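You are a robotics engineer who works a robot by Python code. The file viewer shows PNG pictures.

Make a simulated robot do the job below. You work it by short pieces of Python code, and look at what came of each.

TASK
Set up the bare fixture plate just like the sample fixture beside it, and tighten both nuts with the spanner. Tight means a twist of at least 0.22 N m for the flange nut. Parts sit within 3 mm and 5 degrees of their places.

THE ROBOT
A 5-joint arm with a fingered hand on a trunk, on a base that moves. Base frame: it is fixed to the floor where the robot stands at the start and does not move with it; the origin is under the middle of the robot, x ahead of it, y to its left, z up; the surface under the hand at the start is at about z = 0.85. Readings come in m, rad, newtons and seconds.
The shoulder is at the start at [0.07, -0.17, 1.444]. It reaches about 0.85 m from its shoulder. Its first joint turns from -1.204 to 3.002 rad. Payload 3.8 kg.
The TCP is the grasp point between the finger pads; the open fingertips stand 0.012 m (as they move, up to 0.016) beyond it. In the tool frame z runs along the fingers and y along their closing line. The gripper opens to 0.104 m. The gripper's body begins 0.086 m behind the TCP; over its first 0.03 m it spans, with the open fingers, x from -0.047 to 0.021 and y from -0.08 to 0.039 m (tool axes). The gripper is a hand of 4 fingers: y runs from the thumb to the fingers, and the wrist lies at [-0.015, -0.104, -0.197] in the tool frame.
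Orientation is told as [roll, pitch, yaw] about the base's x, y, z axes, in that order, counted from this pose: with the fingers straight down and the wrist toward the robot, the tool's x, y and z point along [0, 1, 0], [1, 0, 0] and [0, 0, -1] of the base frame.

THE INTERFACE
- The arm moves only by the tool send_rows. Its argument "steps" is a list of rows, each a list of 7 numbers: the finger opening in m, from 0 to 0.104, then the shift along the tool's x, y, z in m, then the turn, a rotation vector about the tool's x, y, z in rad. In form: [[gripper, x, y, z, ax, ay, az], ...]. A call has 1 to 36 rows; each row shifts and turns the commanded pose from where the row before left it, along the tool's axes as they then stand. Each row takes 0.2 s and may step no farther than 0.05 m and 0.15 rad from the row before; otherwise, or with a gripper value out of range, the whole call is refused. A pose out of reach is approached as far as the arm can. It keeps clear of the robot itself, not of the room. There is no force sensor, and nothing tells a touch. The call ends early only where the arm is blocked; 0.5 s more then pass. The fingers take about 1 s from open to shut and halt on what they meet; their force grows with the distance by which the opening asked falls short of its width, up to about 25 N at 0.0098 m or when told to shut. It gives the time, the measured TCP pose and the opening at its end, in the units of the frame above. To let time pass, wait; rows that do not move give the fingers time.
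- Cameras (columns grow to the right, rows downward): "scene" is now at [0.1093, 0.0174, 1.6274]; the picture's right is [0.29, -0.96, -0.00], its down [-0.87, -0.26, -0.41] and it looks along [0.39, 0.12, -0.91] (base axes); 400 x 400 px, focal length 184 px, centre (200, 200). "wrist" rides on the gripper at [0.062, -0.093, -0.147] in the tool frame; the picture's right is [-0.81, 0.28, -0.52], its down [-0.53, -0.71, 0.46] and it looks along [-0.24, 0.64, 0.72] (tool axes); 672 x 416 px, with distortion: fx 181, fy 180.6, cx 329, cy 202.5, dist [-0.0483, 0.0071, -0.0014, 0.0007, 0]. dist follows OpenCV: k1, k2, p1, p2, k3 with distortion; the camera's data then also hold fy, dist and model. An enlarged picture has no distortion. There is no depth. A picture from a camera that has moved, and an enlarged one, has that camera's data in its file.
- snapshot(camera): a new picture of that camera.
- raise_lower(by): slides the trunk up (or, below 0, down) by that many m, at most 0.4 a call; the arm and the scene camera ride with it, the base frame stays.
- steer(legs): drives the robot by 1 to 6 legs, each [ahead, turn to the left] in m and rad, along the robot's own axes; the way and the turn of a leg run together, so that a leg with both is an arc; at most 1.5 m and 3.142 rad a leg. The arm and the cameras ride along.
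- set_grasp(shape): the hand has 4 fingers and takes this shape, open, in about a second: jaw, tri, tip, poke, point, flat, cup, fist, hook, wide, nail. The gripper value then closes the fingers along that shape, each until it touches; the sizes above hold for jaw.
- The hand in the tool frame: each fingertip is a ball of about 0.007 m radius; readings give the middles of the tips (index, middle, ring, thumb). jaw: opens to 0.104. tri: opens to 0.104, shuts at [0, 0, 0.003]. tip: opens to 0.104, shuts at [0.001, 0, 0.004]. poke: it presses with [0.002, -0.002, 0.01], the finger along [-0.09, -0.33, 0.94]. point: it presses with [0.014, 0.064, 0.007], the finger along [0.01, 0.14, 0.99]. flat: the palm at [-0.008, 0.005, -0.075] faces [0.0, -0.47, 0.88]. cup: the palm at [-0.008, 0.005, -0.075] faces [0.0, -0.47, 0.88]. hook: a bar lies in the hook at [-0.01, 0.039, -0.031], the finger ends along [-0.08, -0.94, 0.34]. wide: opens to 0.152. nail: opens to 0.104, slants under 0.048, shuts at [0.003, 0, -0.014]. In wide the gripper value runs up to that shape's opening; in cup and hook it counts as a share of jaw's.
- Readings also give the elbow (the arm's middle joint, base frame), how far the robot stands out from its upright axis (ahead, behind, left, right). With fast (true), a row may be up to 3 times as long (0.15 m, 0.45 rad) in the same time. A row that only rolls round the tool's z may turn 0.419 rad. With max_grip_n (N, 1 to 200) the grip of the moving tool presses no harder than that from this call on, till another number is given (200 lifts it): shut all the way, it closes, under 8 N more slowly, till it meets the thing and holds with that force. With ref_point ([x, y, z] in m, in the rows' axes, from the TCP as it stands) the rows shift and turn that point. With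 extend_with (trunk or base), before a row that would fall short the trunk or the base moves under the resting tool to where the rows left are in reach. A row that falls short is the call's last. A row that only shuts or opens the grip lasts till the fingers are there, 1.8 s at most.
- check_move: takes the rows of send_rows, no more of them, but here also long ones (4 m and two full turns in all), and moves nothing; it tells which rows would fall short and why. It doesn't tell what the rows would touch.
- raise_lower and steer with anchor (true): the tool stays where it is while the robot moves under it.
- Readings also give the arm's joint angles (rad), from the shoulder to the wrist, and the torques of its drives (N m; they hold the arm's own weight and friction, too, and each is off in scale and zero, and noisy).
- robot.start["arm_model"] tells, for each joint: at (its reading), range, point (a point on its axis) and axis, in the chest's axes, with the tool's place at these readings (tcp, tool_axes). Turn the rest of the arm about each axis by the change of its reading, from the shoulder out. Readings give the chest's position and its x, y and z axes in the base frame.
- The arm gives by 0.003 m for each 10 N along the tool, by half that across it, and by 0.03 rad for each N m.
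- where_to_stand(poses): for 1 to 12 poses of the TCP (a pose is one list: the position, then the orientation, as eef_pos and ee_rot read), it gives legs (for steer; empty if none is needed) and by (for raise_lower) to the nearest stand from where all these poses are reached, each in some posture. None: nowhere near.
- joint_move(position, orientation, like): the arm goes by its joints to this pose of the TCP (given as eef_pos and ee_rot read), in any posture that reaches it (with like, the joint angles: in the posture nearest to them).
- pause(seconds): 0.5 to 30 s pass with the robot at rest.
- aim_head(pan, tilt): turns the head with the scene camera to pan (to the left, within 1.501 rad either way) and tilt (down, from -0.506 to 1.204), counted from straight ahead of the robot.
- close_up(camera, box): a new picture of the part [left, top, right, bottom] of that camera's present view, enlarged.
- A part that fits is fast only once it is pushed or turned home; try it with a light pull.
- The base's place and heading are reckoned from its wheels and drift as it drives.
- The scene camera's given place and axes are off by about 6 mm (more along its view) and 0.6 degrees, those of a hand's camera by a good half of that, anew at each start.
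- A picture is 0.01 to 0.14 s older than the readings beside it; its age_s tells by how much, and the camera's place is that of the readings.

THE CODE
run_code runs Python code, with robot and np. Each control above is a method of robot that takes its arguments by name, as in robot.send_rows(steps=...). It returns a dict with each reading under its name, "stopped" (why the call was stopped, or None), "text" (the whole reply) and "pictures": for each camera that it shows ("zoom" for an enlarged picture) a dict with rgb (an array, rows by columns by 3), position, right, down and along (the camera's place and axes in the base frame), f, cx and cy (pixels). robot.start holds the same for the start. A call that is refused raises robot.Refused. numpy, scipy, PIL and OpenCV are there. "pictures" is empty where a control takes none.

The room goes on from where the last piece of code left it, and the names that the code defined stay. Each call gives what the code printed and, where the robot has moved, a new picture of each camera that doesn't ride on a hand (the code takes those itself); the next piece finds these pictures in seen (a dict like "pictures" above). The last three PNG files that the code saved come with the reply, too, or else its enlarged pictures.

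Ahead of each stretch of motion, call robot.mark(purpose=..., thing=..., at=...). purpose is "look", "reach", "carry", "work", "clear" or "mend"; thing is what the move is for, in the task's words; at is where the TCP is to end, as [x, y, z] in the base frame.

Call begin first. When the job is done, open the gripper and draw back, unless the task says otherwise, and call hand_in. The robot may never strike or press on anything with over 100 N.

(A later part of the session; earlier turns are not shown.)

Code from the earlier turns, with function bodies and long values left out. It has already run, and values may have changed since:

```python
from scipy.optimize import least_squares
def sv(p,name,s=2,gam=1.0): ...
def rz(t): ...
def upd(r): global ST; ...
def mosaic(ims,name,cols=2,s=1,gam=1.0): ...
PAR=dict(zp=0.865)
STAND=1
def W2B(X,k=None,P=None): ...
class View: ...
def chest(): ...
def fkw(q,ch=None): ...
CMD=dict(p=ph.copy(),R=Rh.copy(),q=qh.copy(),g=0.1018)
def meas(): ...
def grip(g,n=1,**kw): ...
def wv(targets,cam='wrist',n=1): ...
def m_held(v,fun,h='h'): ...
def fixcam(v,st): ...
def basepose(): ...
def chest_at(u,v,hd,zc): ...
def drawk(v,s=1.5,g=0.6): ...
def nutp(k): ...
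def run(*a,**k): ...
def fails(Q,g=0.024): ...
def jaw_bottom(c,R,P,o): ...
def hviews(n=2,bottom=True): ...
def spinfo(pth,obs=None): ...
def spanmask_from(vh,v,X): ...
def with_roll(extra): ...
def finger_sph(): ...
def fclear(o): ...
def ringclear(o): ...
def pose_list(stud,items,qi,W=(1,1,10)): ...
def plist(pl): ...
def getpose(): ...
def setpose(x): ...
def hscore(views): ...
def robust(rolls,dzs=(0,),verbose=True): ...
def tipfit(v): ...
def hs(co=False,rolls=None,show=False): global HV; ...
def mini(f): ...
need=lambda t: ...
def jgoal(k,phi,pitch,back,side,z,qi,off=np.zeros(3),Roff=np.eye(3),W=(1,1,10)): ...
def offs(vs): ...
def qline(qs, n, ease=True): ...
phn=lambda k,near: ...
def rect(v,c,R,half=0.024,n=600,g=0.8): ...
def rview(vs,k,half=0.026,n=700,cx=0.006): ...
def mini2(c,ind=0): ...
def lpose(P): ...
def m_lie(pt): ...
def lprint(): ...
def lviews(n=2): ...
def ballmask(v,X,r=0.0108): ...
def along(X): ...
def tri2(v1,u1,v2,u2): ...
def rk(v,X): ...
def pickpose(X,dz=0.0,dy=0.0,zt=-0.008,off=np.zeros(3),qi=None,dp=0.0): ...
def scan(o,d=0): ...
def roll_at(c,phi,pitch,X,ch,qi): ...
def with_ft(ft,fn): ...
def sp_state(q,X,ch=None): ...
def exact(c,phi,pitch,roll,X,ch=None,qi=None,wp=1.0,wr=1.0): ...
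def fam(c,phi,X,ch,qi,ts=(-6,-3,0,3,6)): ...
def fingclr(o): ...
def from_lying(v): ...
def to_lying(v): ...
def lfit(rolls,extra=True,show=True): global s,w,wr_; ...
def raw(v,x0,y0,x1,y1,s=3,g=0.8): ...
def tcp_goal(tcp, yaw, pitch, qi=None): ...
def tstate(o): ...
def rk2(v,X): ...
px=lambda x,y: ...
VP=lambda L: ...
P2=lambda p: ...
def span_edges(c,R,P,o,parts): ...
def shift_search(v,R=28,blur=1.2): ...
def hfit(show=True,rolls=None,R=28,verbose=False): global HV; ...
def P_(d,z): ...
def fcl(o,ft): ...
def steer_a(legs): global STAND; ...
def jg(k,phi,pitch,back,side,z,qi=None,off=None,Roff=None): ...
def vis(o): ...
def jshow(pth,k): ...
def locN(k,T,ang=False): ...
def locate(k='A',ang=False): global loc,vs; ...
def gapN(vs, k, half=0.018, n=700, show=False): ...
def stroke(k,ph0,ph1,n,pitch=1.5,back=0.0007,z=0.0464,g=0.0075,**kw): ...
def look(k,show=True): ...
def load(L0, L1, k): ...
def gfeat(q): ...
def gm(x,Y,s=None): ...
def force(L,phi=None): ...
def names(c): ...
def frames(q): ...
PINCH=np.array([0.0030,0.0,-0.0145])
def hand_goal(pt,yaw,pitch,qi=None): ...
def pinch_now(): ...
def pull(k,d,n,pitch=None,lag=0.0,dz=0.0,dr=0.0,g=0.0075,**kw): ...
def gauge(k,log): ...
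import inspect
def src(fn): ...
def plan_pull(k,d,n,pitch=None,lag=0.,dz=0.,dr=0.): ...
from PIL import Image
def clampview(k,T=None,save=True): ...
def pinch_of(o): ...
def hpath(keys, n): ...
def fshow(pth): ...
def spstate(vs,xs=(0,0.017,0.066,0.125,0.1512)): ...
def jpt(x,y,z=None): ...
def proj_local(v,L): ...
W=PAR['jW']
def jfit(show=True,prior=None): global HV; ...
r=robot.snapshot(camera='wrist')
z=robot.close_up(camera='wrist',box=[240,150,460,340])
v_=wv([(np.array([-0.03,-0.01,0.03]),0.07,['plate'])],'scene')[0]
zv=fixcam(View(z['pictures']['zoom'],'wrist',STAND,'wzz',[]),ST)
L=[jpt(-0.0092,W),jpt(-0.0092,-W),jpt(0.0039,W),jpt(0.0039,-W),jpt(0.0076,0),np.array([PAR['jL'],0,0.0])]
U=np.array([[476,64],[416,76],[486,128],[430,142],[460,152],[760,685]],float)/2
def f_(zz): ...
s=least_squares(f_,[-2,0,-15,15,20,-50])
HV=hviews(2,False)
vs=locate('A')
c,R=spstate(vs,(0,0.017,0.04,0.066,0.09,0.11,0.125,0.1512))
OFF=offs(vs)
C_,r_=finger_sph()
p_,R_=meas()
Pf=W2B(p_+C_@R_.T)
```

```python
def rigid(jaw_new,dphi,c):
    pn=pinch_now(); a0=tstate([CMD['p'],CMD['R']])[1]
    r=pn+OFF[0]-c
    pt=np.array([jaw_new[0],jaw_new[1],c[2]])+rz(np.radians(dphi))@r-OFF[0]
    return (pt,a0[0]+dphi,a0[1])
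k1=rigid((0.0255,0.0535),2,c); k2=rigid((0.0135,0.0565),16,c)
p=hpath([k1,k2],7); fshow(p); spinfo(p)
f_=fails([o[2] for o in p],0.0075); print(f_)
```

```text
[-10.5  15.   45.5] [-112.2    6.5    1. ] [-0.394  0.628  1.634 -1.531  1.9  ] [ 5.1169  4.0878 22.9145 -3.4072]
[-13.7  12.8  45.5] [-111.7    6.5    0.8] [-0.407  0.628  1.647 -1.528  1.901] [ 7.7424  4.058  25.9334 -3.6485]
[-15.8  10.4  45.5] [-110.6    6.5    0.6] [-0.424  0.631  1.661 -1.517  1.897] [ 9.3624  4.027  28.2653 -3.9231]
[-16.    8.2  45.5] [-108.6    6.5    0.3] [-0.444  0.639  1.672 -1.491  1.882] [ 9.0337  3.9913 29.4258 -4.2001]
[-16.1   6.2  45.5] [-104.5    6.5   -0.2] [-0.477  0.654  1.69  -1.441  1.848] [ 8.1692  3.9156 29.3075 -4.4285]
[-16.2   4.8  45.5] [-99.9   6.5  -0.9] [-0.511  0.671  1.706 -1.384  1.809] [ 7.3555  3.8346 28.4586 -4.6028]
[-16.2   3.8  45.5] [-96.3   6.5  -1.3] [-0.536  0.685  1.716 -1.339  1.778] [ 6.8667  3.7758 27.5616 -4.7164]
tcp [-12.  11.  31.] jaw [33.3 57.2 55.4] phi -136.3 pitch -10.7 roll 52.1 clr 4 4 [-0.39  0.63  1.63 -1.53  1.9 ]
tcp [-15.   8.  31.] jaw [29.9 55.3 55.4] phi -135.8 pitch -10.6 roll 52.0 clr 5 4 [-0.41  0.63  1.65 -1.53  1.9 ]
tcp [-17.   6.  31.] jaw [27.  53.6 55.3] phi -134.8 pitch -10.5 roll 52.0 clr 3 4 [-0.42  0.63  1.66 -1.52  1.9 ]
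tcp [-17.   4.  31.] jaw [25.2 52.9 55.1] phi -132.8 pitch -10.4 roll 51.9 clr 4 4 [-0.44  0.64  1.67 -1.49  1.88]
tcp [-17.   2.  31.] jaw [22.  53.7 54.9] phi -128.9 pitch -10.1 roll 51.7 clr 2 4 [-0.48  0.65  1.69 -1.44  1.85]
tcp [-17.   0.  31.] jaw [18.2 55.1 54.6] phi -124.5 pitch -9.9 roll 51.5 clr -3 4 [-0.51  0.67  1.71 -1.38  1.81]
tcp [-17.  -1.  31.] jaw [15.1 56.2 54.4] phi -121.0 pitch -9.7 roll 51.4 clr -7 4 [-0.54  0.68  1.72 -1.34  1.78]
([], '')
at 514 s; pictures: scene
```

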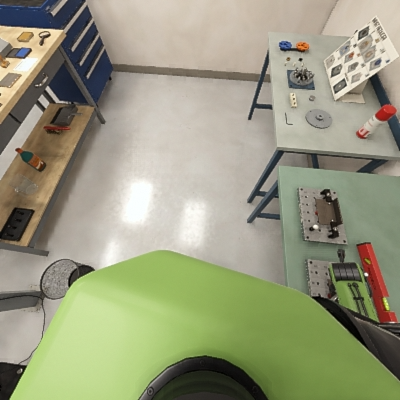

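```python
k1=rigid((0.0265,0.0545),0.5,c); k1=(k1[0]+[0,0,0.0018],k1[1],k1[2]); k2=rigid((0.0170,0.0580),3,c); k2=(k2[0]+[0,0,0.001],k2[1],k2[2])
p=hpath([k1,k2],6); fshow(p); spinfo(p)
f_=fails([o[2] for o in p],0.0075); print(f_)
if not f_[0]:
    robot.mark(purpose='mend',thing='spanner: draw it off the upright and lay it flat on the clamp',at=[float(x) for x in p[-1][0]])
    run(p,0.0075)
    r=robot.snapshot(camera='wrist')
    z=robot.close_up(camera='wrist',box=[240,150,460,340]); sv(z['pictures']['zoom'],'z.png',2,0.7)
    hfit(show=True,verbose=True,R=45,rolls=[0,-8,8]); vs=locate('A'); c,R=spstate(vs,(0,0.017,0.04,0.066,0.09,0.11,0.125,0.1512))
```

```text
[-9.8 15.  46.2] [-112.3    6.5    1.2] [-0.393  0.629  1.634 -1.533  1.902] [ 4.8721  4.7746 22.9449 -2.778 ]
[-12.3  13.   46.9] [-112.1    6.5    1.1] [-0.404  0.63   1.647 -1.536  1.906] [ 7.3989  5.4926 25.7215 -2.2814]
[-15.4  12.   47.3] [-111.9    6.5    0.9] [-0.412  0.628  1.659 -1.538  1.907] [10.1785  5.8572 27.8437 -1.983 ]
[-18.7  12.1  47.2] [-111.3    6.5    0.5] [-0.419  0.626  1.669 -1.535  1.902] [12.7749  5.7418 28.015  -3.2373]
[-21.6  12.7  46.9] [-110.2    6.5    0.1] [-0.426  0.625  1.679 -1.526  1.892] [14.59    5.3625 27.5227 -3.0507]
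[-23.7  13.6  46.5] [-109.3    6.5   -0.3] [-0.431  0.624  1.685 -1.518  1.882] [15.8275  4.9103 26.8069 -2.8025]
tcp [-11.  11.  32.] jaw [34.1 57.  56.2] phi -136.3 pitch -10.7 roll 52.1 clr 4 5 [-0.39  0.63  1.63 -1.53  1.9 ]
tcp [-14.   9.  33.] jaw [31.5 55.2 56.9] phi -136.2 pitch -10.7 roll 52.1 clr 5 5 [-0.4   0.63  1.65 -1.54  1.91]
tcp [-17.   8.  33.] jaw [28.2 54.3 57.2] phi -136.0 pitch -10.6 roll 52.0 clr 4 6 [-0.41  0.63  1.66 -1.54  1.91]
tcp [-20.   8.  33.] jaw [24.6 54.8 57. ] phi -135.5 pitch -10.5 roll 51.9 clr 5 6 [-0.42  0.63  1.67 -1.53  1.9 ]
tcp [-23.   8.  33.] jaw [21.  56.2 56.4] phi -134.5 pitch -10.3 roll 51.8 clr 9 5 [-0.43  0.62  1.68 -1.53  1.89]
tcp [-25.   9.  32.] jaw [18.3 57.7 55.9] phi -133.7 pitch -10.1 roll 51.7 clr 10 5 [-0.43  0.62  1.68 -1.52  1.88]
([], '')
t 515.9 bench mm [-25.6  10.   32.3] err mm [-0.3  0.7 -0.1] rot err [3. 0. 2.] yaw -19.2 tilt 6.3 open 0.0079 chest z 1.4778 tq [-0.72, 8.13, 3.1, -0.19, 0.03]
   3.98 [ -8.1  -3.3 -17.3  19.9  21.2 -51.5]
   4.00 [ -2.9  -4.3 -13.2  18.9  15.3 -65.3]
   4.07 [ -8.8  -2.4 -15.8  21.6  19.3 -51. ]
   jaw [ 54.17  19.25 -43.03] pinch [ -8.08  -3.25 -17.34] yaw 19.87 pitch 20.73 roll -46.89
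   score 3.98 opening 0.0079 [[2.6, 11.1, -13.6], [3.6, -11.1, -15.2]]
views [(103, 0.47), (12, 1.61), (33, 0.86), (67, 0.56)]

phi -128.6 pitch -15.2 roll 51.0 [[11.8, 58.5, 69.2], [1.5, 45.7, 64.7], [-12.3, 28.3, 58.7], [-28.0, 8.7, 51.8], [-42.4, -9.4, 45.5], [-54.4, -24.5, 40.3], [-63.5, -35.8, 36.4], [-79.2, -55.6, 29.5]]
at 516 s; pictures: scene, z.png, a.png
```

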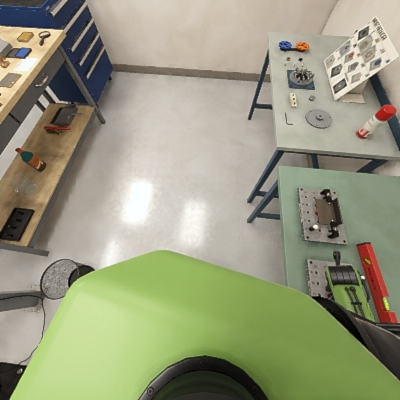

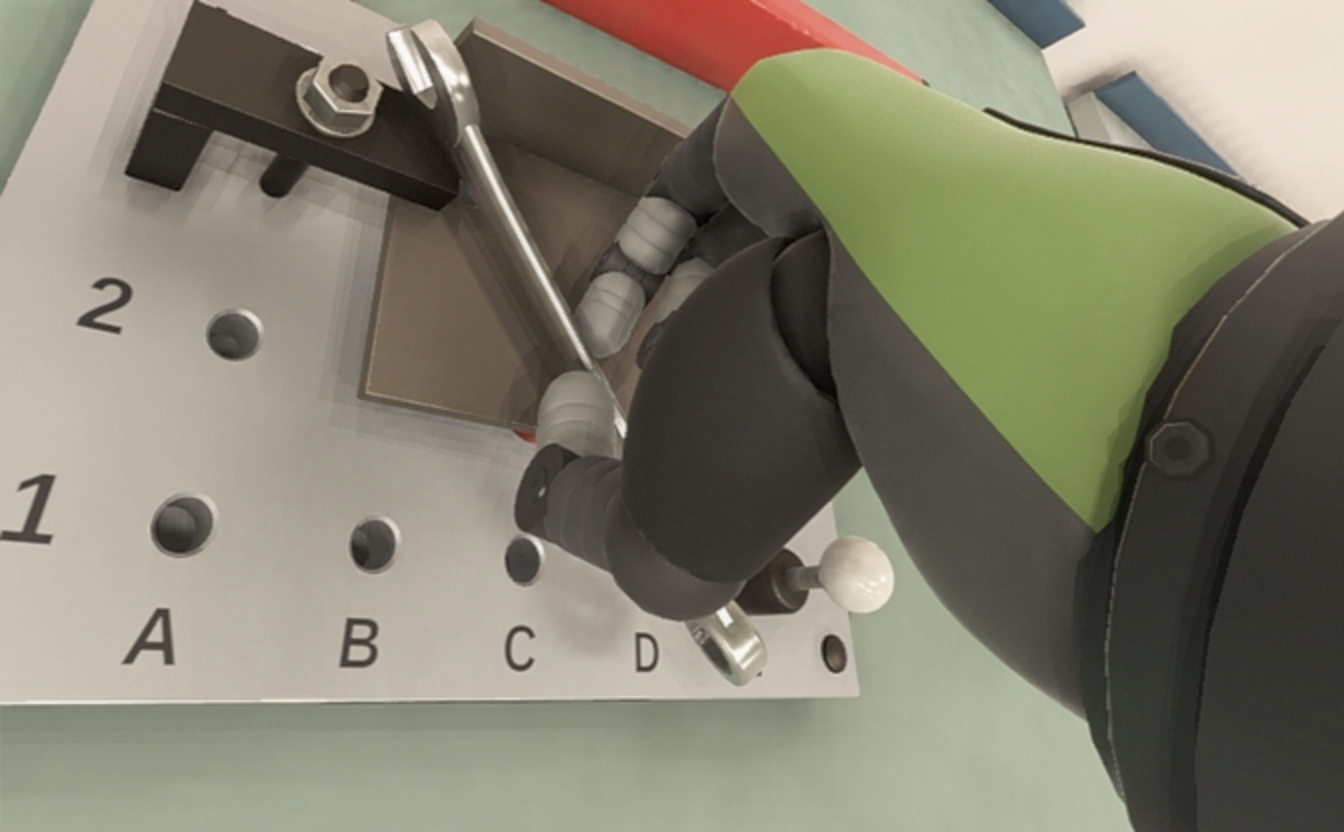

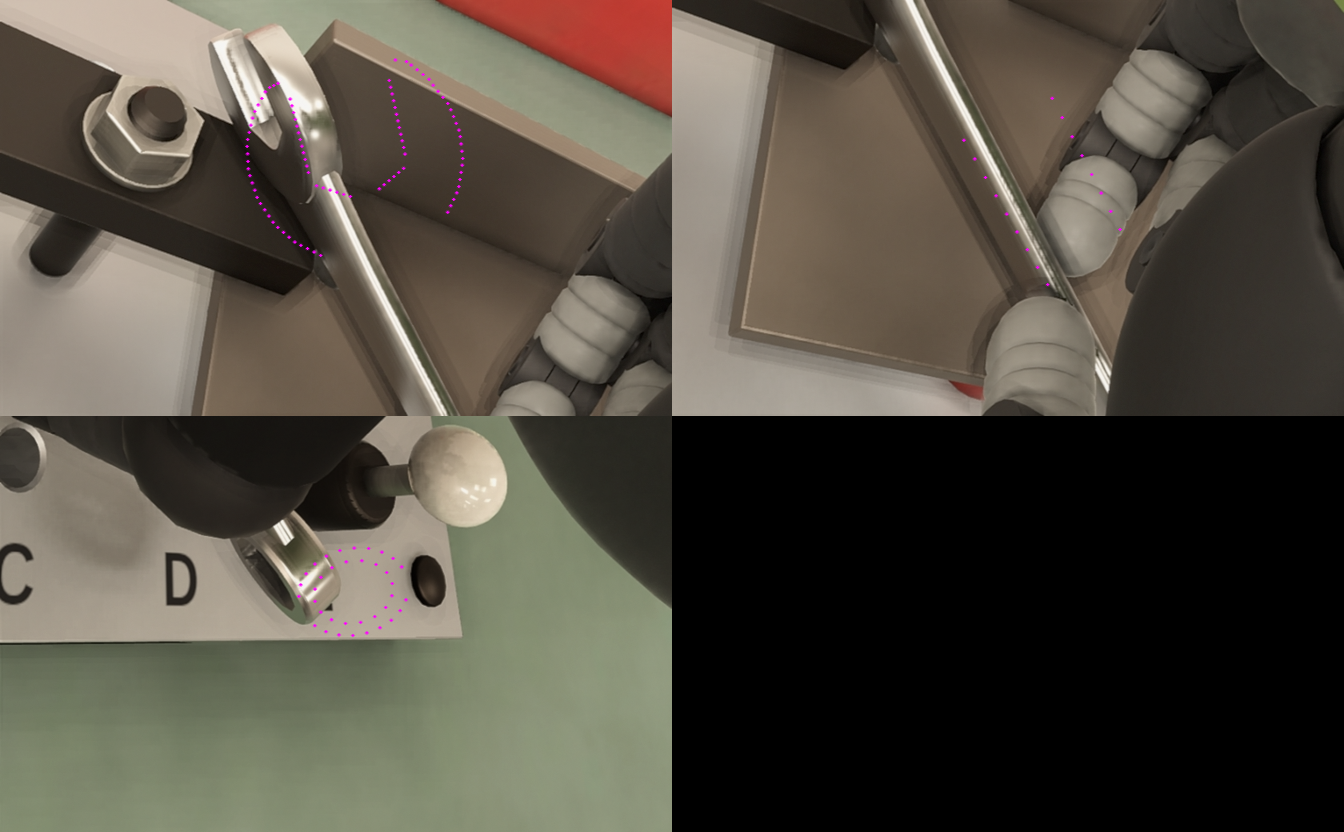

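```python
zv=fixcam(View(z['pictures']['zoom'],'wrist',STAND,'wzz',[]),ST)
src(m_held); src(jaw_bottom)
for r0 in (-100,-115):
    setpose(np.array([-0.004,-0.002,-0.011,22,14,r0]))
    print(proj_local(zv,[jpt(-0.0092,W),jpt(-0.0092,-W),jpt(0.0039,W),jpt(0.0039,-W),jpt(0.0076,0),[PAR['jL'],0,0.0],[0.017,0.007,0],[0.06,0.0055,0]]).round(0)*2)
z1=robot.close_up(camera='wrist',box=[265,150,335,215]); z2=robot.close_up(camera='wrist',box=[340,285,400,330])
mosaic([np.asarray(z1['pictures']['zoom']['rgb']),np.asarray(z2['pictures']['zoom']['rgb'])],'a.png',2)
```

```text
m_held : fun h v build_tup <code object <lambda> at 0x7fa47cc1e630, file "code34", line 14> make_func set_funct:closure return_va
jaw_bottom : R c build_tup <code object <lambda> at 0x7fa47cc4d9b0, file "code251", line 2> make_func set_funct:closure =>T; frozen R T o c (-) (@) call1 =>oc; build_lis =>E, P; 'jW' binary_su P 'jA' binary_su P 'jT' binary_su =>Z, A; =>W_; R rz A call1 (@) =>Rj; Rj c build_tup <code object <lambda> at 0x7fa47cc4dbd0, file "code251", line 2> make_func set_funct:closure =>J; rz -0.25 call1 oc (@) =>oj; P 'jD' binary_su W_ np tan|self np pi 6 (/) call1 (*) (-) =>x1, oj; 1 binary_su 0 compare_o:bool(>) pop_jump_:to L1 -1 jump_forw:to L2 1 =>s; E append|self e_line J P 'jTip' binary_su unary_neg s, W_ (*) Z unary_neg call3 J x1, s W_ (*) Z unary_neg call3 12 'near' 0.08 call5 call1 pop_top s 0 compare_o:bool(>) pop_jump_:to L3 (-2.0, -0.9) jump_forw:to L4 (1.05, 2.3) unpack_se =>a0, a1; E append|self e_circ T P 'jC' binary_su P 'jCy' binary_su Z unary_neg call3 P 'jR' binary_su 12 a0, a1 'near' R call7 call1 pop_top E return_va
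[[432.  76.]
 [400.  84.]
 [458. 136.]
 [426. 140.]
 [448. 154.]
 [776. 658.]
 [500. 176.]
 [600. 348.]]
[[422.  82.]
 [402.  82.]
 [452. 140.]
 [432. 136.]
 [450. 154.]
 [776. 658.]
 [494. 182.]
 [596. 352.]]
at 516 s; pictures: a.png
```

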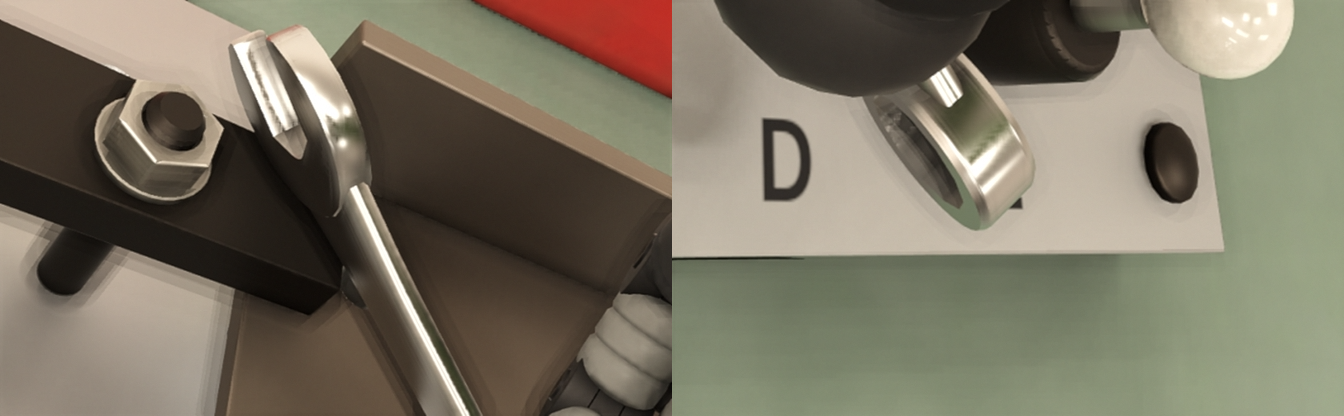

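```python
L=[jpt(-0.0092,W),jpt(-0.0092,-W),jpt(0.0039,-W),jpt(0.0076,0),np.array([PAR['jL'],0,0.001]),np.array([0.0145,0.0075,0]),jpt(-0.0092,W,-0.0027),jpt(-0.0092,-W,-0.0027)]
U=np.array([[412,30],[388,42],[419,96],[434,108],[718,652],[472,128],[434,21],[406,30]],float)/2
def f_(zz):
    setpose(np.r_[zz[:3]*1e-3,zz[3:]])
    return np.r_[(proj_local(zv,L)-U).ravel()/1.5,(zz[0]+3)/5,(zz[1]+1.5)/2.0,(zz[2]+12)/4]
for r0 in (-90,-115):
    s=least_squares(f_,[-2,0,-15,15,20,r0]); print(s.x.round(1), round(s.cost,1), s.fun.round(1))
f_(s.x); c,R=spstate(vs,(0,0.017,0.04,0.066,0.09,0.11,0.125,0.1512)); print(R.round(2), 'world roll',np.degrees(np.arctan2(R[2,1],R[2,2])))
C_,r_=finger_sph(); p_,R_=meas()
Pf=W2B(p_+C_@R_.T); print((Pf[[0,3,10,14]]*1e3).round(1)); print((((Pf-c)@R)[[0,1,10,11,19,20]]*1e3).round(1))
th=np.linspace(0,2*np.pi,60); H=c+np.c_[0.0016+0.0148*np.cos(th),0.0148*np.sin(th),0*th]@R.T; print('head lowest',H[H[:,2].argmin()]*1e3)
HV=hviews(2,False)
mosaic([drawk(HV[0],1.0,0.8),drawk(HV[1],1.0,0.8),drawk(HV[2],1.0,0.9)],'a.png',2)
```

```text
[   6.1    0.1  -10.3   26.1   16.2 -107.4] 9.4 [ 0.1  0.9  0.4 -1.6 -2.  -0.4 -1.   1.   0.6  0.1 -0.3 -0.3  0.5  0.9  1.7 -0.4  1.8  0.8  0.4]
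[   6.1    0.1  -10.3   26.1   16.2 -107.4] 9.4 [ 0.1  0.9  0.4 -1.6 -2.  -0.4 -1.   1.   0.6  0.1 -0.3 -0.3  0.5  0.9  1.7 -0.4  1.8  0.8  0.4]
phi -134.8 pitch -10.5 roll 67.5 [[25.7, 65.9, 54.9], [14.0, 54.1, 51.8], [-2.0, 38.0, 47.6], [-20.0, 19.9, 42.9], [-36.6, 3.1, 38.6], [-50.5, -10.8, 34.9], [-60.9, -21.3, 32.2], [-79.0, -39.6, 27.4]]
[[-0.69 -0.36 -0.62]
 [-0.7   0.12  0.71]
 [-0.18  0.92 -0.34]] world roll 110.04035322084593
[[-13.7  10.1  45.5]
 [  2.5   4.9  49.3]
 [-34.3  18.5  47. ]
 [-56.6  27.3  55.1]]
[[ 68.   -1.1 -11.7]
 [ 65.2  -2.1 -16.7]
 [ 76.1   8.8   6.5]
 [ 78.1  13.   10.9]
 [ 71.9  -6.9  -6.1]
 [ 76.5  -1.3   5. ]]
head lowest [28.019  61.1444 40.6776]
at 516 s; pictures: a.png
```

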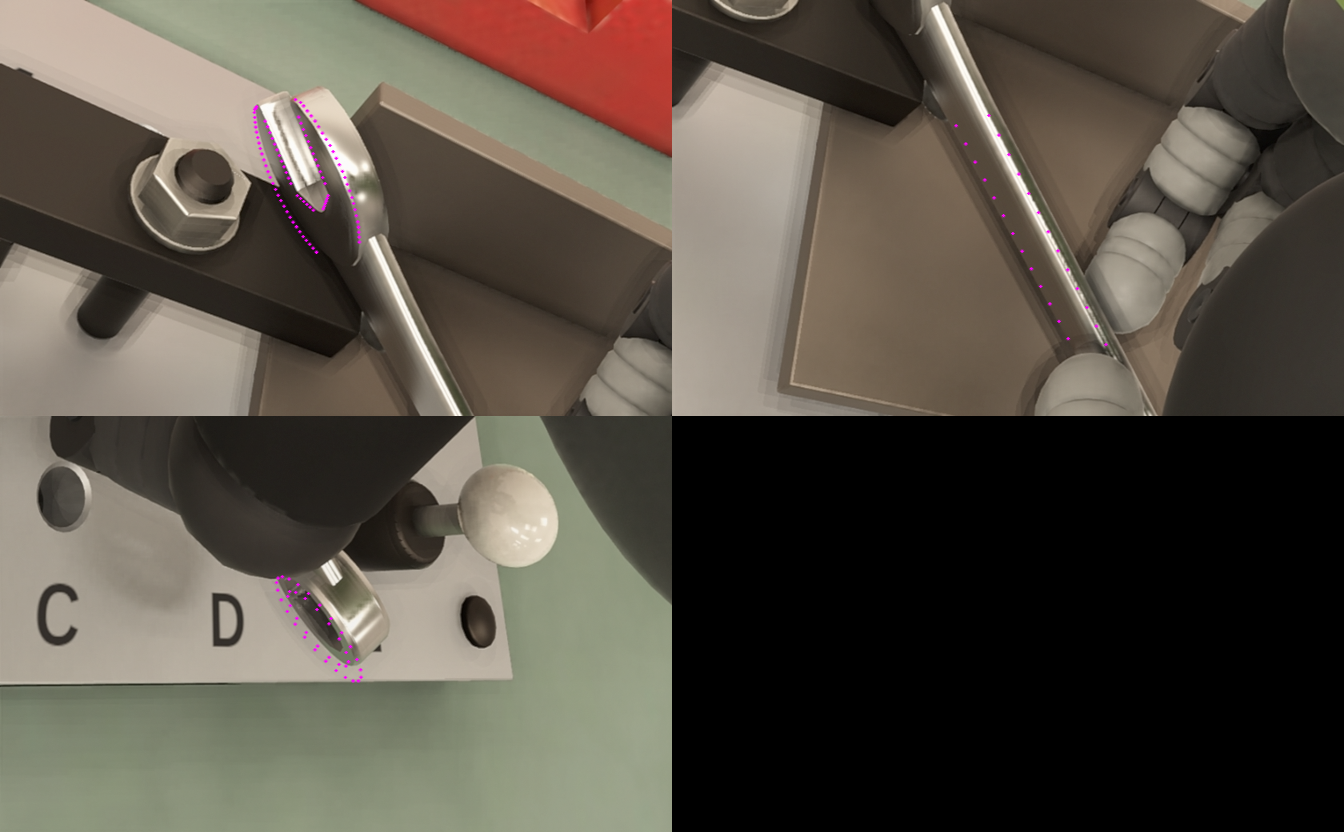

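```python
pn=pinch_now()
p=hpath([(pn+[0.0018,-0.0018,-0.0033],-133,4.0)],5); fshow(p)
f_=fails([o[2] for o in p],0.0075); print(f_)
qs=np.array([0.1,0.6,1.2,-1.4,1.6])
for u in (-0.03,0.0,0.05,0.06):
    for yaw in (-90,-100):
        o=hand_goal(np.array([u,0.168,0.003]),yaw,3,qs); print(u,yaw,tstate(o)[1].round(1),o[2].round(2),(pinch_of(o)*1e3).round(1))
```

```text
[-23.5  13.5  46. ] [-112.9    6.1    0.2] [-0.411  0.614  1.67  -1.551  1.922] [17.1974  4.6783 28.8596 -2.9159]
[-23.1  13.1  45.2] [-118.2    5.6    1.1] [-0.381  0.599  1.646 -1.598  1.983] [18.4586  4.0359 31.4612 -3.7528]
[-22.6  12.6  44.4] [-124.1    4.9    2.2] [-0.346  0.584  1.615 -1.65   2.05 ] [20.2828  3.3433 34.3468 -4.7095]
[-22.2  12.2  43.7] [-129.4    4.4    3.3] [-0.312  0.57   1.582 -1.697  2.11 ] [22.2978  2.5021 36.0246 -5.6051]
[-21.9  11.9  43.2] [-133.     4.     4.1] [-0.288  0.561  1.557 -1.728  2.15 ] [23.8504  1.9208 36.9616 -6.232 ]
([], '')
-0.03 -90 [-90.    3.  -10.7] [-0.02  0.46  1.29 -1.23  1.4 ] [-30. 168.   3.]
-0.03 -100 [-100.     3.   -11.3] [ 0.02  0.45  1.25 -1.31  1.54] [-30. 168.   3.]
0.0 -90 [-90.    3.   -8.8] [ 0.01  0.49  1.2  -1.17  1.38] [ -0. 168.   3.]
0.0 -100 [-100.     3.    -9.6] [ 0.05  0.48  1.16 -1.26  1.52] [  0. 168.   3.]
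0.05 -90 [-90.    3.   -6.1] [ 0.09  0.54  1.03 -1.06  1.35] [ 50. 168.   3.]
0.05 -100 [-100.     3.    -7.3] [ 0.14  0.53  0.98 -1.14  1.47] [ 50. 168.   3.]
0.06 -90 [-90.    3.   -5.7] [ 0.11  0.55  0.99 -1.03  1.33] [ 60. 168.   3.]
0.06 -100 [-100.     3.    -6.9] [ 0.17  0.53  0.93 -1.12  1.46] [ 60. 168.   3.]
at 516 s; pictures: scene
```

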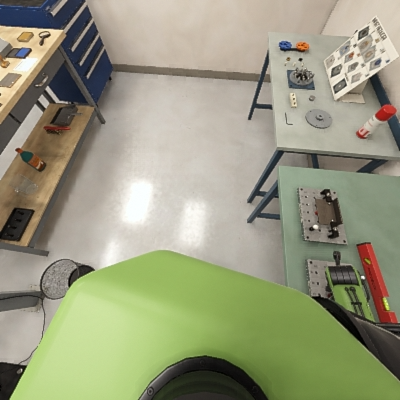

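```python
p=hpath([(pn+[0.0018,-0.0018,-0.0028],-133,4.0)],5)
f_=fails([o[2] for o in p],0.0075); print(f_)
if not f_[0]:
    robot.mark(purpose='mend',thing='spanner: take it by its flat faces',at=[float(x) for x in p[-1][0]])
    run(p,0.0075)
    r=robot.snapshot(camera='wrist')
    z=robot.close_up(camera='wrist',box=[240,150,460,340]); sv(z['pictures']['zoom'],'z.png',2,0.7)
    v_=wv([(np.array([-0.03,0.0,0.03]),0.06,['plate'])],'scene')[0]; sv(v_.p,'s.png',2,0.7)
```

```text
([], '')
t 517.2 bench mm [-24.6   7.8  29.4] err mm [-0.7 -0.5 -0.1] rot err [-2.  0.  7.] yaw -42.5 tilt 5.9 open 0.0092 chest z 1.4778 tq [1.06, 8.55, 2.96, -0.52, 0.1]
at 517 s; pictures: scene, z.png, s.png
```

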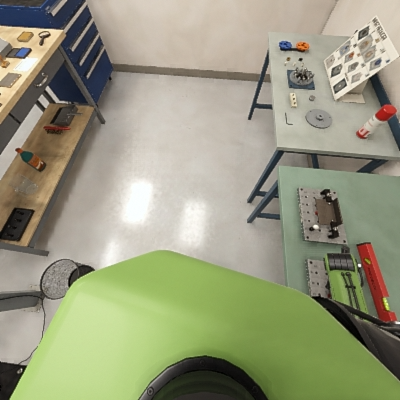

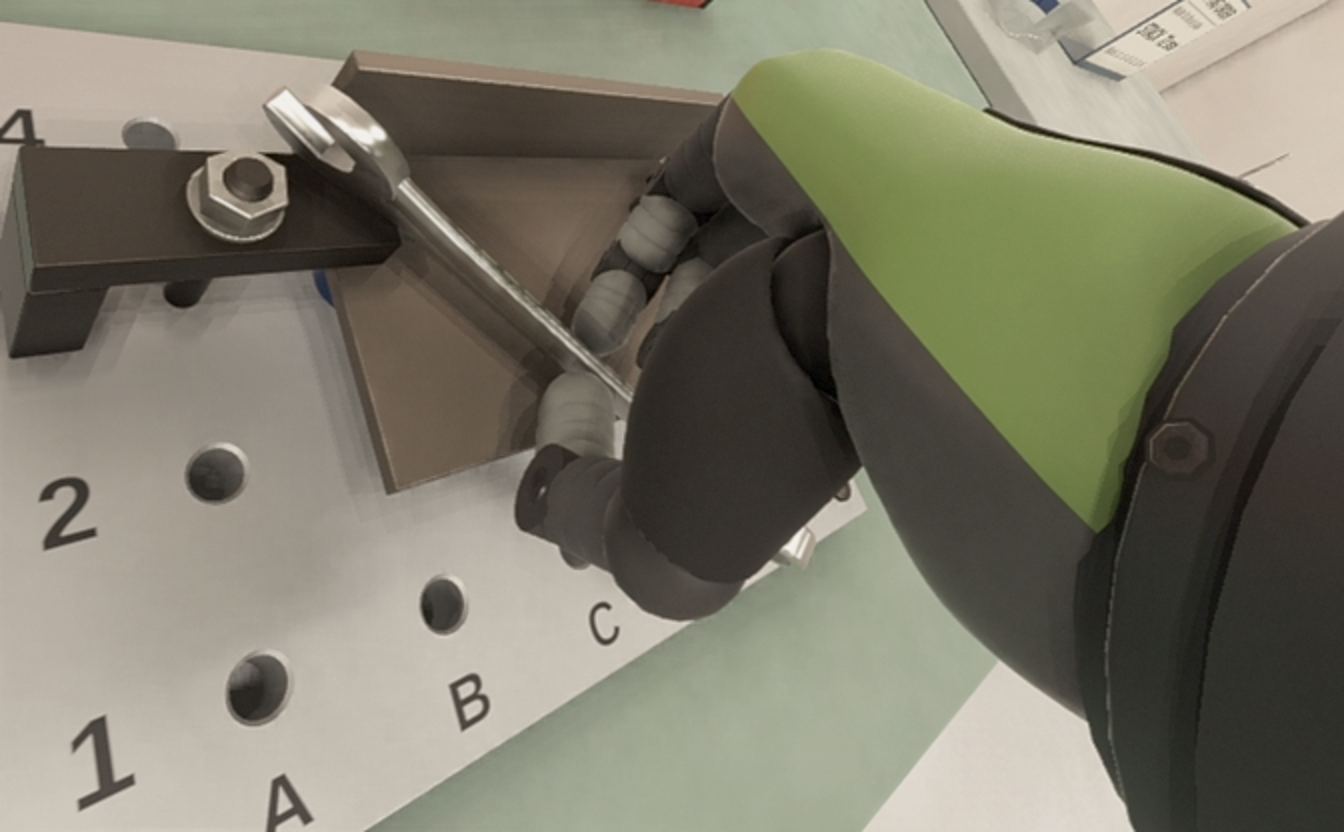

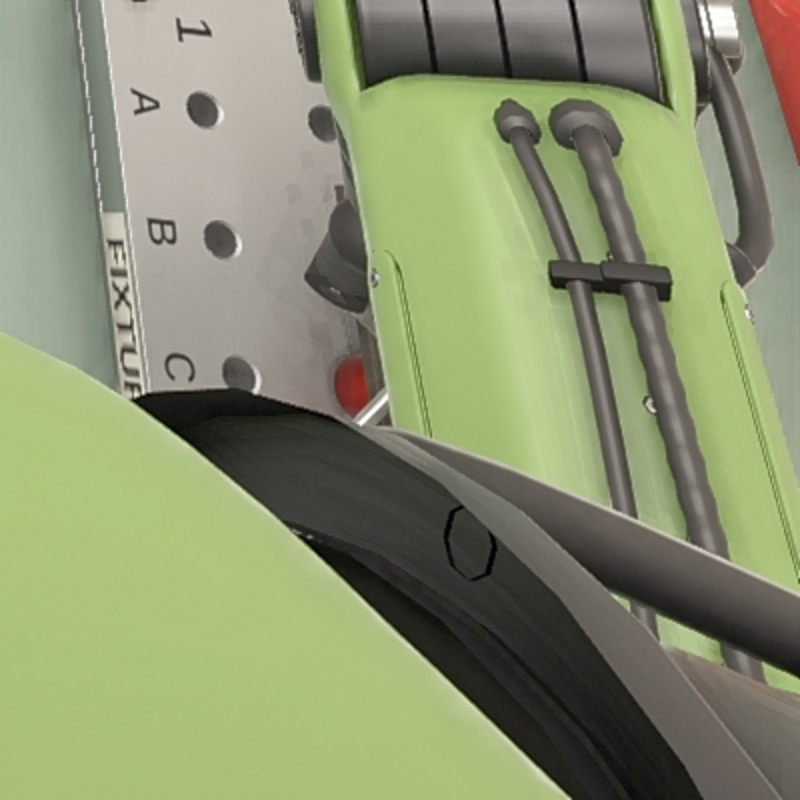

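```python
zv=fixcam(View(z['pictures']['zoom'],'wrist',STAND,'wzz',[]),ST)
def edgefit(U,L,lines,x0,pri):
    # lines: list of (local A, local B, image pts) -> distance of image pts to the projected line
    def f_(zz):
        setpose(np.r_[zz[:3]*1e-3,zz[3:]])
        out=[(proj_local(zv,L)-U).ravel()/1.5]
        for A,B,Q in lines:
            a,b=proj_local(zv,[A,B]); n=np.array([b[1]-a[1],a[0]-b[0]]); n/=np.linalg.norm(n); out.append((Q-a)@n/1.0)
        out.append(pri(zz)); return np.concatenate(out)
    s=least_squares(f_,x0); f_(s.x); print(s.x.round(1), round(s.cost,1), s.fun.round(1)); return s
L=[jpt(-0.0092,W),jpt(-0.0092,-W),jpt(0.0039,-W),jpt(0.0076,0),np.array([0.0145,0.0075,0]),jpt(-0.0092,W,-0.0027),jpt(-0.0092,-W,-0.0027)]
U=np.array([[308,100],[263,105],[322,158],[348,170],[405,183],[330,85],[285,87]],float)/2
lines=[([0.04,0.006,0],[0.09,0.0056,0],np.array([[500,277],[620,385]])/2)]
s=edgefit(U,L,lines,[4,0,-13,2,14,-115],lambda zz:np.array([(zz[1]-0)/1.5,(zz[2]+13)/3]))
vs=locate('A'); c,R=spstate(vs,(0,0.017,0.04,0.066,0.09,0.11,0.125,0.1512)); print('world roll',np.degrees(np.arctan2(R[2,1],R[2,2])))
C_,r_=finger_sph(); p_,R_=meas()
Pf=W2B(p_+C_@R_.T); print((((Pf-c)@R)[[0,1,10,11,19,20]]*1e3).round(1))
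H=c+np.c_[0.0016+0.0148*np.cos(th),0.0148*np.sin(th),0*th]@R.T; print('head lowest',H[H[:,2].argmin()]*1e3)
print(proj_local(zv,[[0.161,0,0],[0.151,0.01,0]])*2)
```

```text
[   7.3   -0.6  -12.2    0.9   16.8 -105.5] 7.2 [-0.2  1.4  1.5  0.2 -2.2 -0.2 -0.   0.8  0.4 -0.6 -0.8 -0.7  0.7 -0.4 -1.3  0.6 -0.4  0.3]
views [(111, 0.57), (39, 0.39), (73, 0.42)]

phi -132.4 pitch -12.9 roll 66.6 [[24.8, 66.8, 56.8], [13.6, 54.6, 53.0], [-1.5, 38.0, 47.8], [-18.6, 19.3, 42.0], [-34.4, 2.0, 36.7], [-47.6, -12.4, 32.2], [-57.4, -23.1, 28.9], [-74.7, -42.0, 23.0]]
world roll 109.72294203967755
[[ 73.6  -1.1 -13.5]
 [ 73.1  -1.4 -19.3]
 [ 73.4   5.9   7.2]
 [ 72.9   9.4  12.5]
 [ 76.   -7.4  -7.6]
 [ 75.9  -3.8   4.7]]
head lowest [27.6105 62.6053 42.4396]
[[780.5459 548.0145]
 [792.8976 539.2652]]
at 517 s; pictures: 4602_zoom.png, 4603_zoom.png, 4604_zoom.png
```

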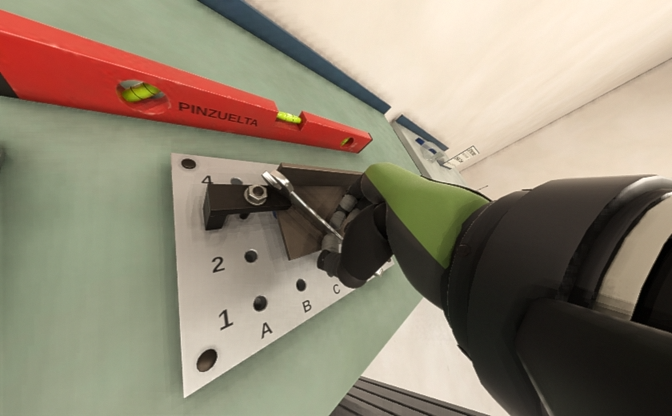

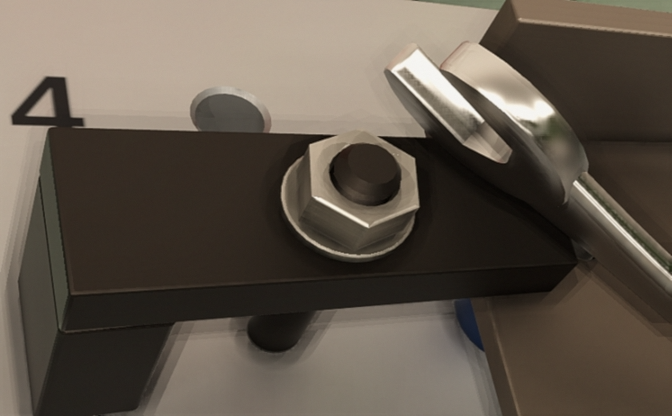

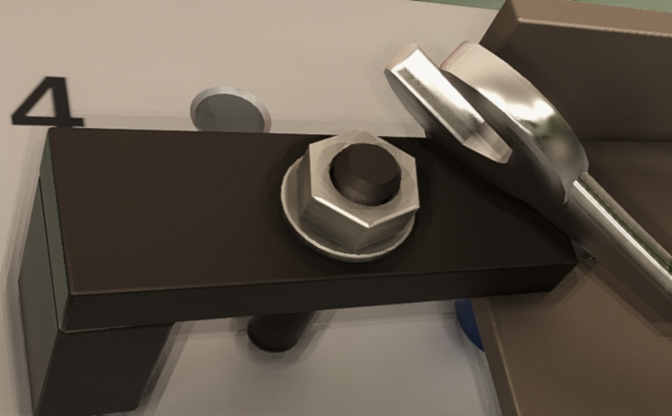

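```python
z3=robot.close_up(camera='wrist',box=[315,222,370,262]); sv(z3['pictures']['zoom'],'z.png',2,0.6); print(ST['fingertips'], ST['opening'])
print(force(ST,-133))
```

```text
[[0.0033, 0.0107, -0.0139], [-0.0093, -0.0042, -0.0469], [-0.0249, -0.0066, -0.0553], [0.0036, -0.0111, -0.0152]] 0.0092
(np.float64(-0.41622322761806935), np.float64(0.4335119048210727), array([ 0.1841,  0.1462, -0.0865, -0.0691,  0.0328]))
at 517 s; pictures: z.png
```

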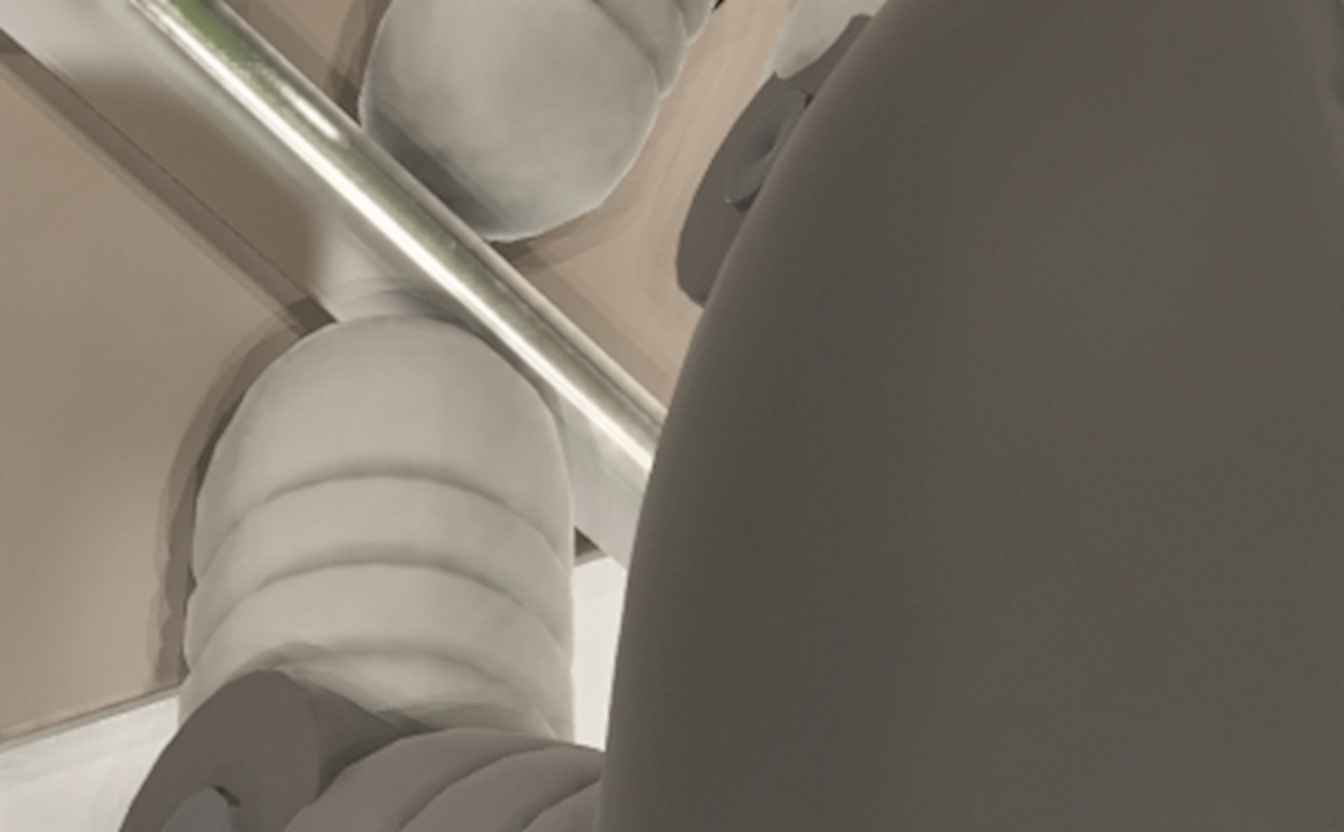

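```python
grip(0.0,max_grip_n=6)
r=robot.snapshot(camera='wrist')
z=robot.close_up(camera='wrist',box=[240,150,460,340]); sv(z['pictures']['zoom'],'z.png',2,0.7)
```

```text
t 518.4 bench mm [-24.2   7.4  29.2] err mm [-0.1 -0.8 -0.2] rot err [-1.  1.  0.] yaw -42.8 tilt 5.8 open 0.0018 chest z 1.4778 tq [1.48, 8.24, 3.03, -0.54, 0.1]
tips [[3.4, 6.7, -13.6], [-8.2, -3.6, -51.0], [-24.6, -7.2, -58.4], [3.4, -10.0, -15.9]]
at 518 s; pictures: scene, z.png
```

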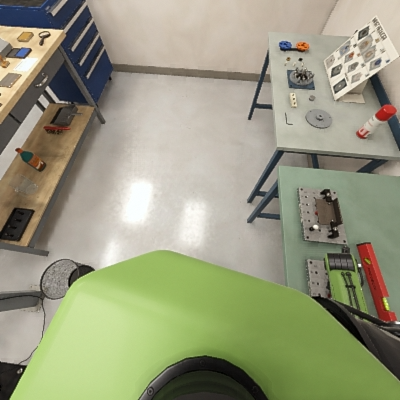

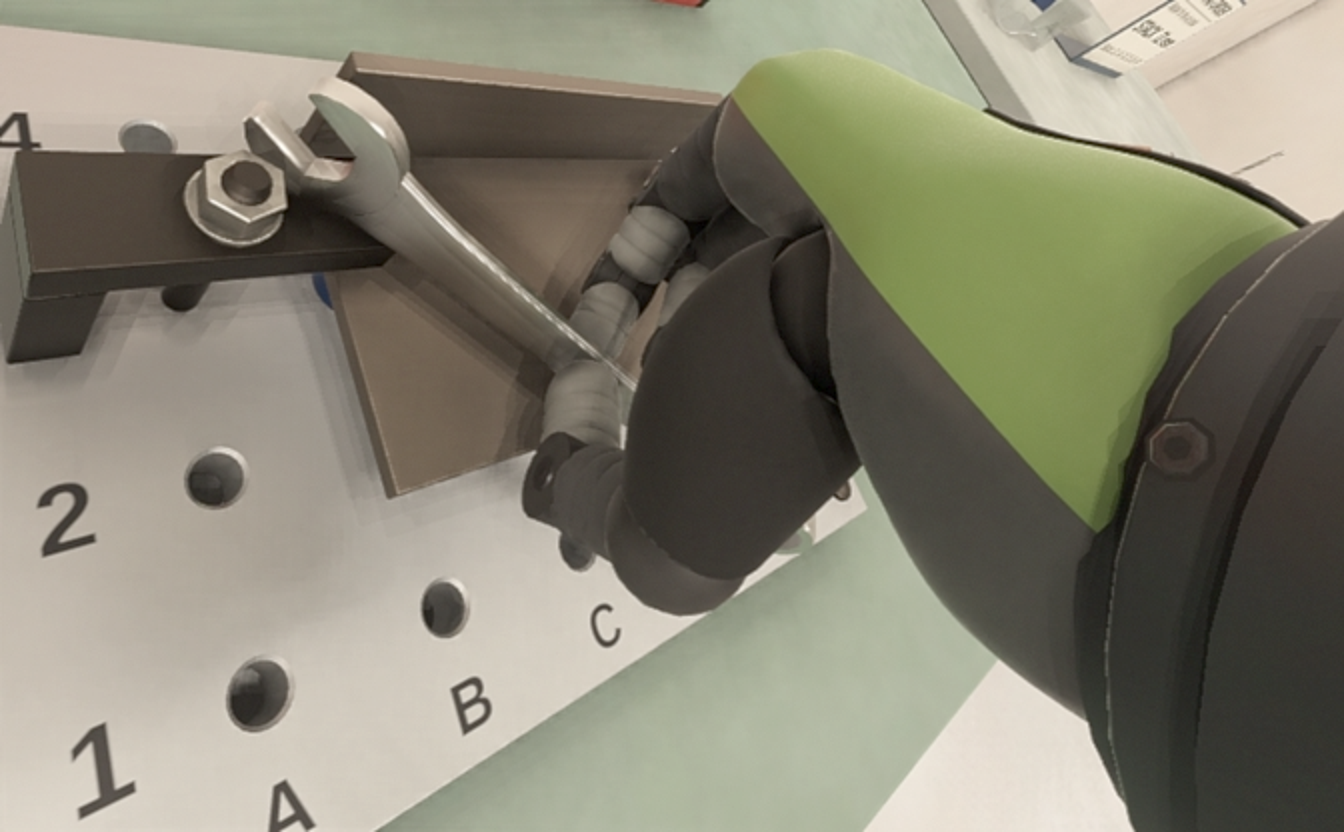

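```python
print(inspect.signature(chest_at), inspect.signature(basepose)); src(chest_at); src(basepose); print(basepose()); print(chest()); print(robot.start['arm_model'])
```

```text
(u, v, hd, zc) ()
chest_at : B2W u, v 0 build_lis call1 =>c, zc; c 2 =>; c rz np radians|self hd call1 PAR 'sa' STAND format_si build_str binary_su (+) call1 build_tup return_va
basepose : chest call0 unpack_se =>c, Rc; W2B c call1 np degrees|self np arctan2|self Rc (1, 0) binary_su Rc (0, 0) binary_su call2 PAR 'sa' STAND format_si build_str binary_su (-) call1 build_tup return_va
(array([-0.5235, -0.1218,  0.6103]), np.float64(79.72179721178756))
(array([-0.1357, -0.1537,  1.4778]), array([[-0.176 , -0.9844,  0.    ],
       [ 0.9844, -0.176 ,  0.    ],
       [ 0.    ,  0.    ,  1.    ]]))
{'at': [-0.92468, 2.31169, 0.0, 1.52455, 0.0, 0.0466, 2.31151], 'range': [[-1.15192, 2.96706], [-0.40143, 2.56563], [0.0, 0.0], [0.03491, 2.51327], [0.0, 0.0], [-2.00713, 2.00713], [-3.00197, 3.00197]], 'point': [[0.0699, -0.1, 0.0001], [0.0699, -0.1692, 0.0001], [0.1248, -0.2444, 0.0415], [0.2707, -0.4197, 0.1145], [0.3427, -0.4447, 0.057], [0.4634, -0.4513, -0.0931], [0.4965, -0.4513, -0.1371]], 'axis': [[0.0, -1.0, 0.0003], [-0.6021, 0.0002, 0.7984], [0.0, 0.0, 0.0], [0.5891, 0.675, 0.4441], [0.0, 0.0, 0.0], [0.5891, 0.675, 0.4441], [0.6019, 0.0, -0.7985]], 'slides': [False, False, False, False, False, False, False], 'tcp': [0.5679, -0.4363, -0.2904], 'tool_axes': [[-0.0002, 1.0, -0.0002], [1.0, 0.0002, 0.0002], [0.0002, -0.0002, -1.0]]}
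at 518 s; pictures: none, as the robot has not moved
```

```python
def hgc(pt,yaw,pitch,ch,qi):
    Rs=rz(-PAR['sa%d'%STAND])
    def f(q):
        p,R=fkw(q,ch)[:2]; Rb_=Rs@R
        y=np.degrees(np.arctan2(-Rb_[1,0],-Rb_[0,0])); pt_=np.degrees(np.arcsin(-Rb_[2,0]))
        return np.r_[(W2B(p+R@PINCH)-pt)*1000,(y-yaw+180)%360-180,pt_-pitch]
    s=least_squares(f,qi); p,R=fkw(s.x,ch)[:2]
    return s.x,np.degrees(np.arcsin((Rs@R)[2,1])),s.cost
def table(k,hs,zcs,yaws,pitch=3,base=(-0.5235,-0.1218)):
    n_=nutp(k)
    for h in hs:
        for zc in zcs:
            ch=chest_at(base[0],base[1],h,zc); q=np.array([-0.6,0.9,1.5,-1.0,1.65]); out=[]
            for y in yaws:
                pt=np.array([n_[0]+0.069*np.cos(np.radians(y)),n_[1]+0.069*np.sin(np.radians(y)),0.046])
                q2,r,c_=hgc(pt,y,pitch,ch,q)
                ok=c_<1e-3 and q2[0]>=-1.05 and q2[1]<=1.35 and abs(q2[3])<=1.98 and q2[2]>0.3
                if c_<1e-3: q=q2
                out.append('%6.1f%s'%(r,' ' if ok else '*'))
            print(k,h,zc,''.join(out))
ys=[-12,-27,-42,-57,-72,-87,-102,-117,-132]; print('          ',''.join('%6d '%y for y in ys))
table('E',[45,52,60,68,80],[1.478,1.42],ys)
ys=[-83,-98,-113,-128,-143,-158,-173,-188]; print('          ',''.join('%6d '%y for y in ys))
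table('A',[52,60,68,74,80],[1.478,1.42],ys,pitch=1)
```

```text
-12    -27    -42    -57    -72    -87   -102   -117   -132 
E 45 1.478   46.4*  47.0*  47.5*  17.2    5.1   -2.8   -8.2  -12.0  -14.4 
E 45 1.42   56.9*  55.0*  33.3   16.2    7.4    0.8   -4.6   -8.8  -11.7 
E 52 1.478   41.1*  42.1*  24.2   10.1    2.9   -1.8   -5.3   -7.7   -9.3 
E 52 1.42   46.9*  47.0*  16.8    8.8    4.6    1.5   -1.3   -3.9   -5.9 
E 60 1.478   33.9*  35.3*  10.5    3.5    0.0   -1.8   -2.9   -3.5   -3.7 
E 60 1.42   35.5*  12.8    3.3    0.3    0.2    1.0    1.3    1.0    0.6 
E 68 1.478   26.2*  10.5    0.9   -2.6   -3.5   -2.8   -1.4    0.1    1.9 
E 68 1.42    8.8   -5.7  -11.3* -15.9* -11.6* -11.2*  -6.5* -14.5* -27.4*
E 80 1.478    5.8   -6.3  -10.3  -11.4* -10.1*  -6.4*  -0.9    4.8   10.5 
E 80 1.42  -23.8* -31.6* -37.7* -40.1* -42.0* -43.9* -46.1* -48.9* -53.1*
              -83    -98   -113   -128   -143   -158   -173   -188 
A 52 1.478   -9.2  -15.3  -19.2  -21.7  -23.4  -24.5  -24.7  -23.6 
A 52 1.42   -6.1  -12.8  -17.1  -20.1  -22.1  -23.3  -23.7  -22.7 
A 60 1.478   -4.9   -9.8  -13.1  -15.3  -16.5  -16.7  -15.3  -10.9 
A 60 1.42   -1.3   -6.5  -10.3  -12.9  -14.5  -14.8  -13.6*  -9.2*
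A 68 1.478   -2.1   -5.2   -7.4   -8.8   -9.0   -7.8   -4.4    2.9 
A 68 1.42    1.7   -1.3   -3.8   -5.5   -6.1   -5.3*  -2.0*   5.4*
A 74 1.478   -0.8   -2.3   -3.4   -3.7   -2.9   -0.4    4.6*  12.6*
A 74 1.42    3.1    2.2    1.0    0.3    0.6*   2.7*   7.6*  16.2*
A 80 1.478   -0.0    0.2    0.7    1.6    3.7    7.6   13.9*  20.2 
A 80 1.42    3.9    5.2    5.7    6.3    7.9*  11.4*  17.5*  25.9*
at 518 s; pictures: none, as the robot has not moved
```

```python
setpose(np.array([0.0073,-0.0008,-0.0125,1.0,16,-78.]))
hfit(show=True,verbose=True,R=30,rolls=[0,-6,6]); vs=locate('A'); c,R=spstate(vs,(0,0.017,0.04,0.066,0.09,0.11,0.125,0.1512)); print('world roll',np.degrees(np.arctan2(R[2,1],R[2,2])))
```

```text
3.35 [  6.5  -0.6 -15.2   0.8  14.3 -70.3]
   3.68 [  6.5  -1.8 -16.2  -0.   14.2 -65.5]
   3.91 [  6.7  -1.4 -16.2  -1.1  14.6 -63.5]
   jaw [ 75.33   0.34 -32.73] pinch [  6.55  -0.57 -15.16] yaw 0.76 pitch 14.18 roll -65.77
   score 3.35 opening 0.0018 [[3.4, 6.7, -13.6], [3.4, -10.0, -15.9]]
views [(112, 0.5), (40, 0.42), (72, 0.42)]

phi -132.8 pitch -10.4 roll 71.4 [[25.6, 66.2, 56.4], [14.3, 54.0, 53.4], [-1.1, 37.4, 49.2], [-18.5, 18.6, 44.5], [-34.5, 1.3, 40.1], [-47.9, -13.1, 36.5], [-57.9, -23.9, 33.8], [-75.4, -42.8, 29.0]]
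world roll 74.48861489809302
at 518 s; pictures: a.png
```

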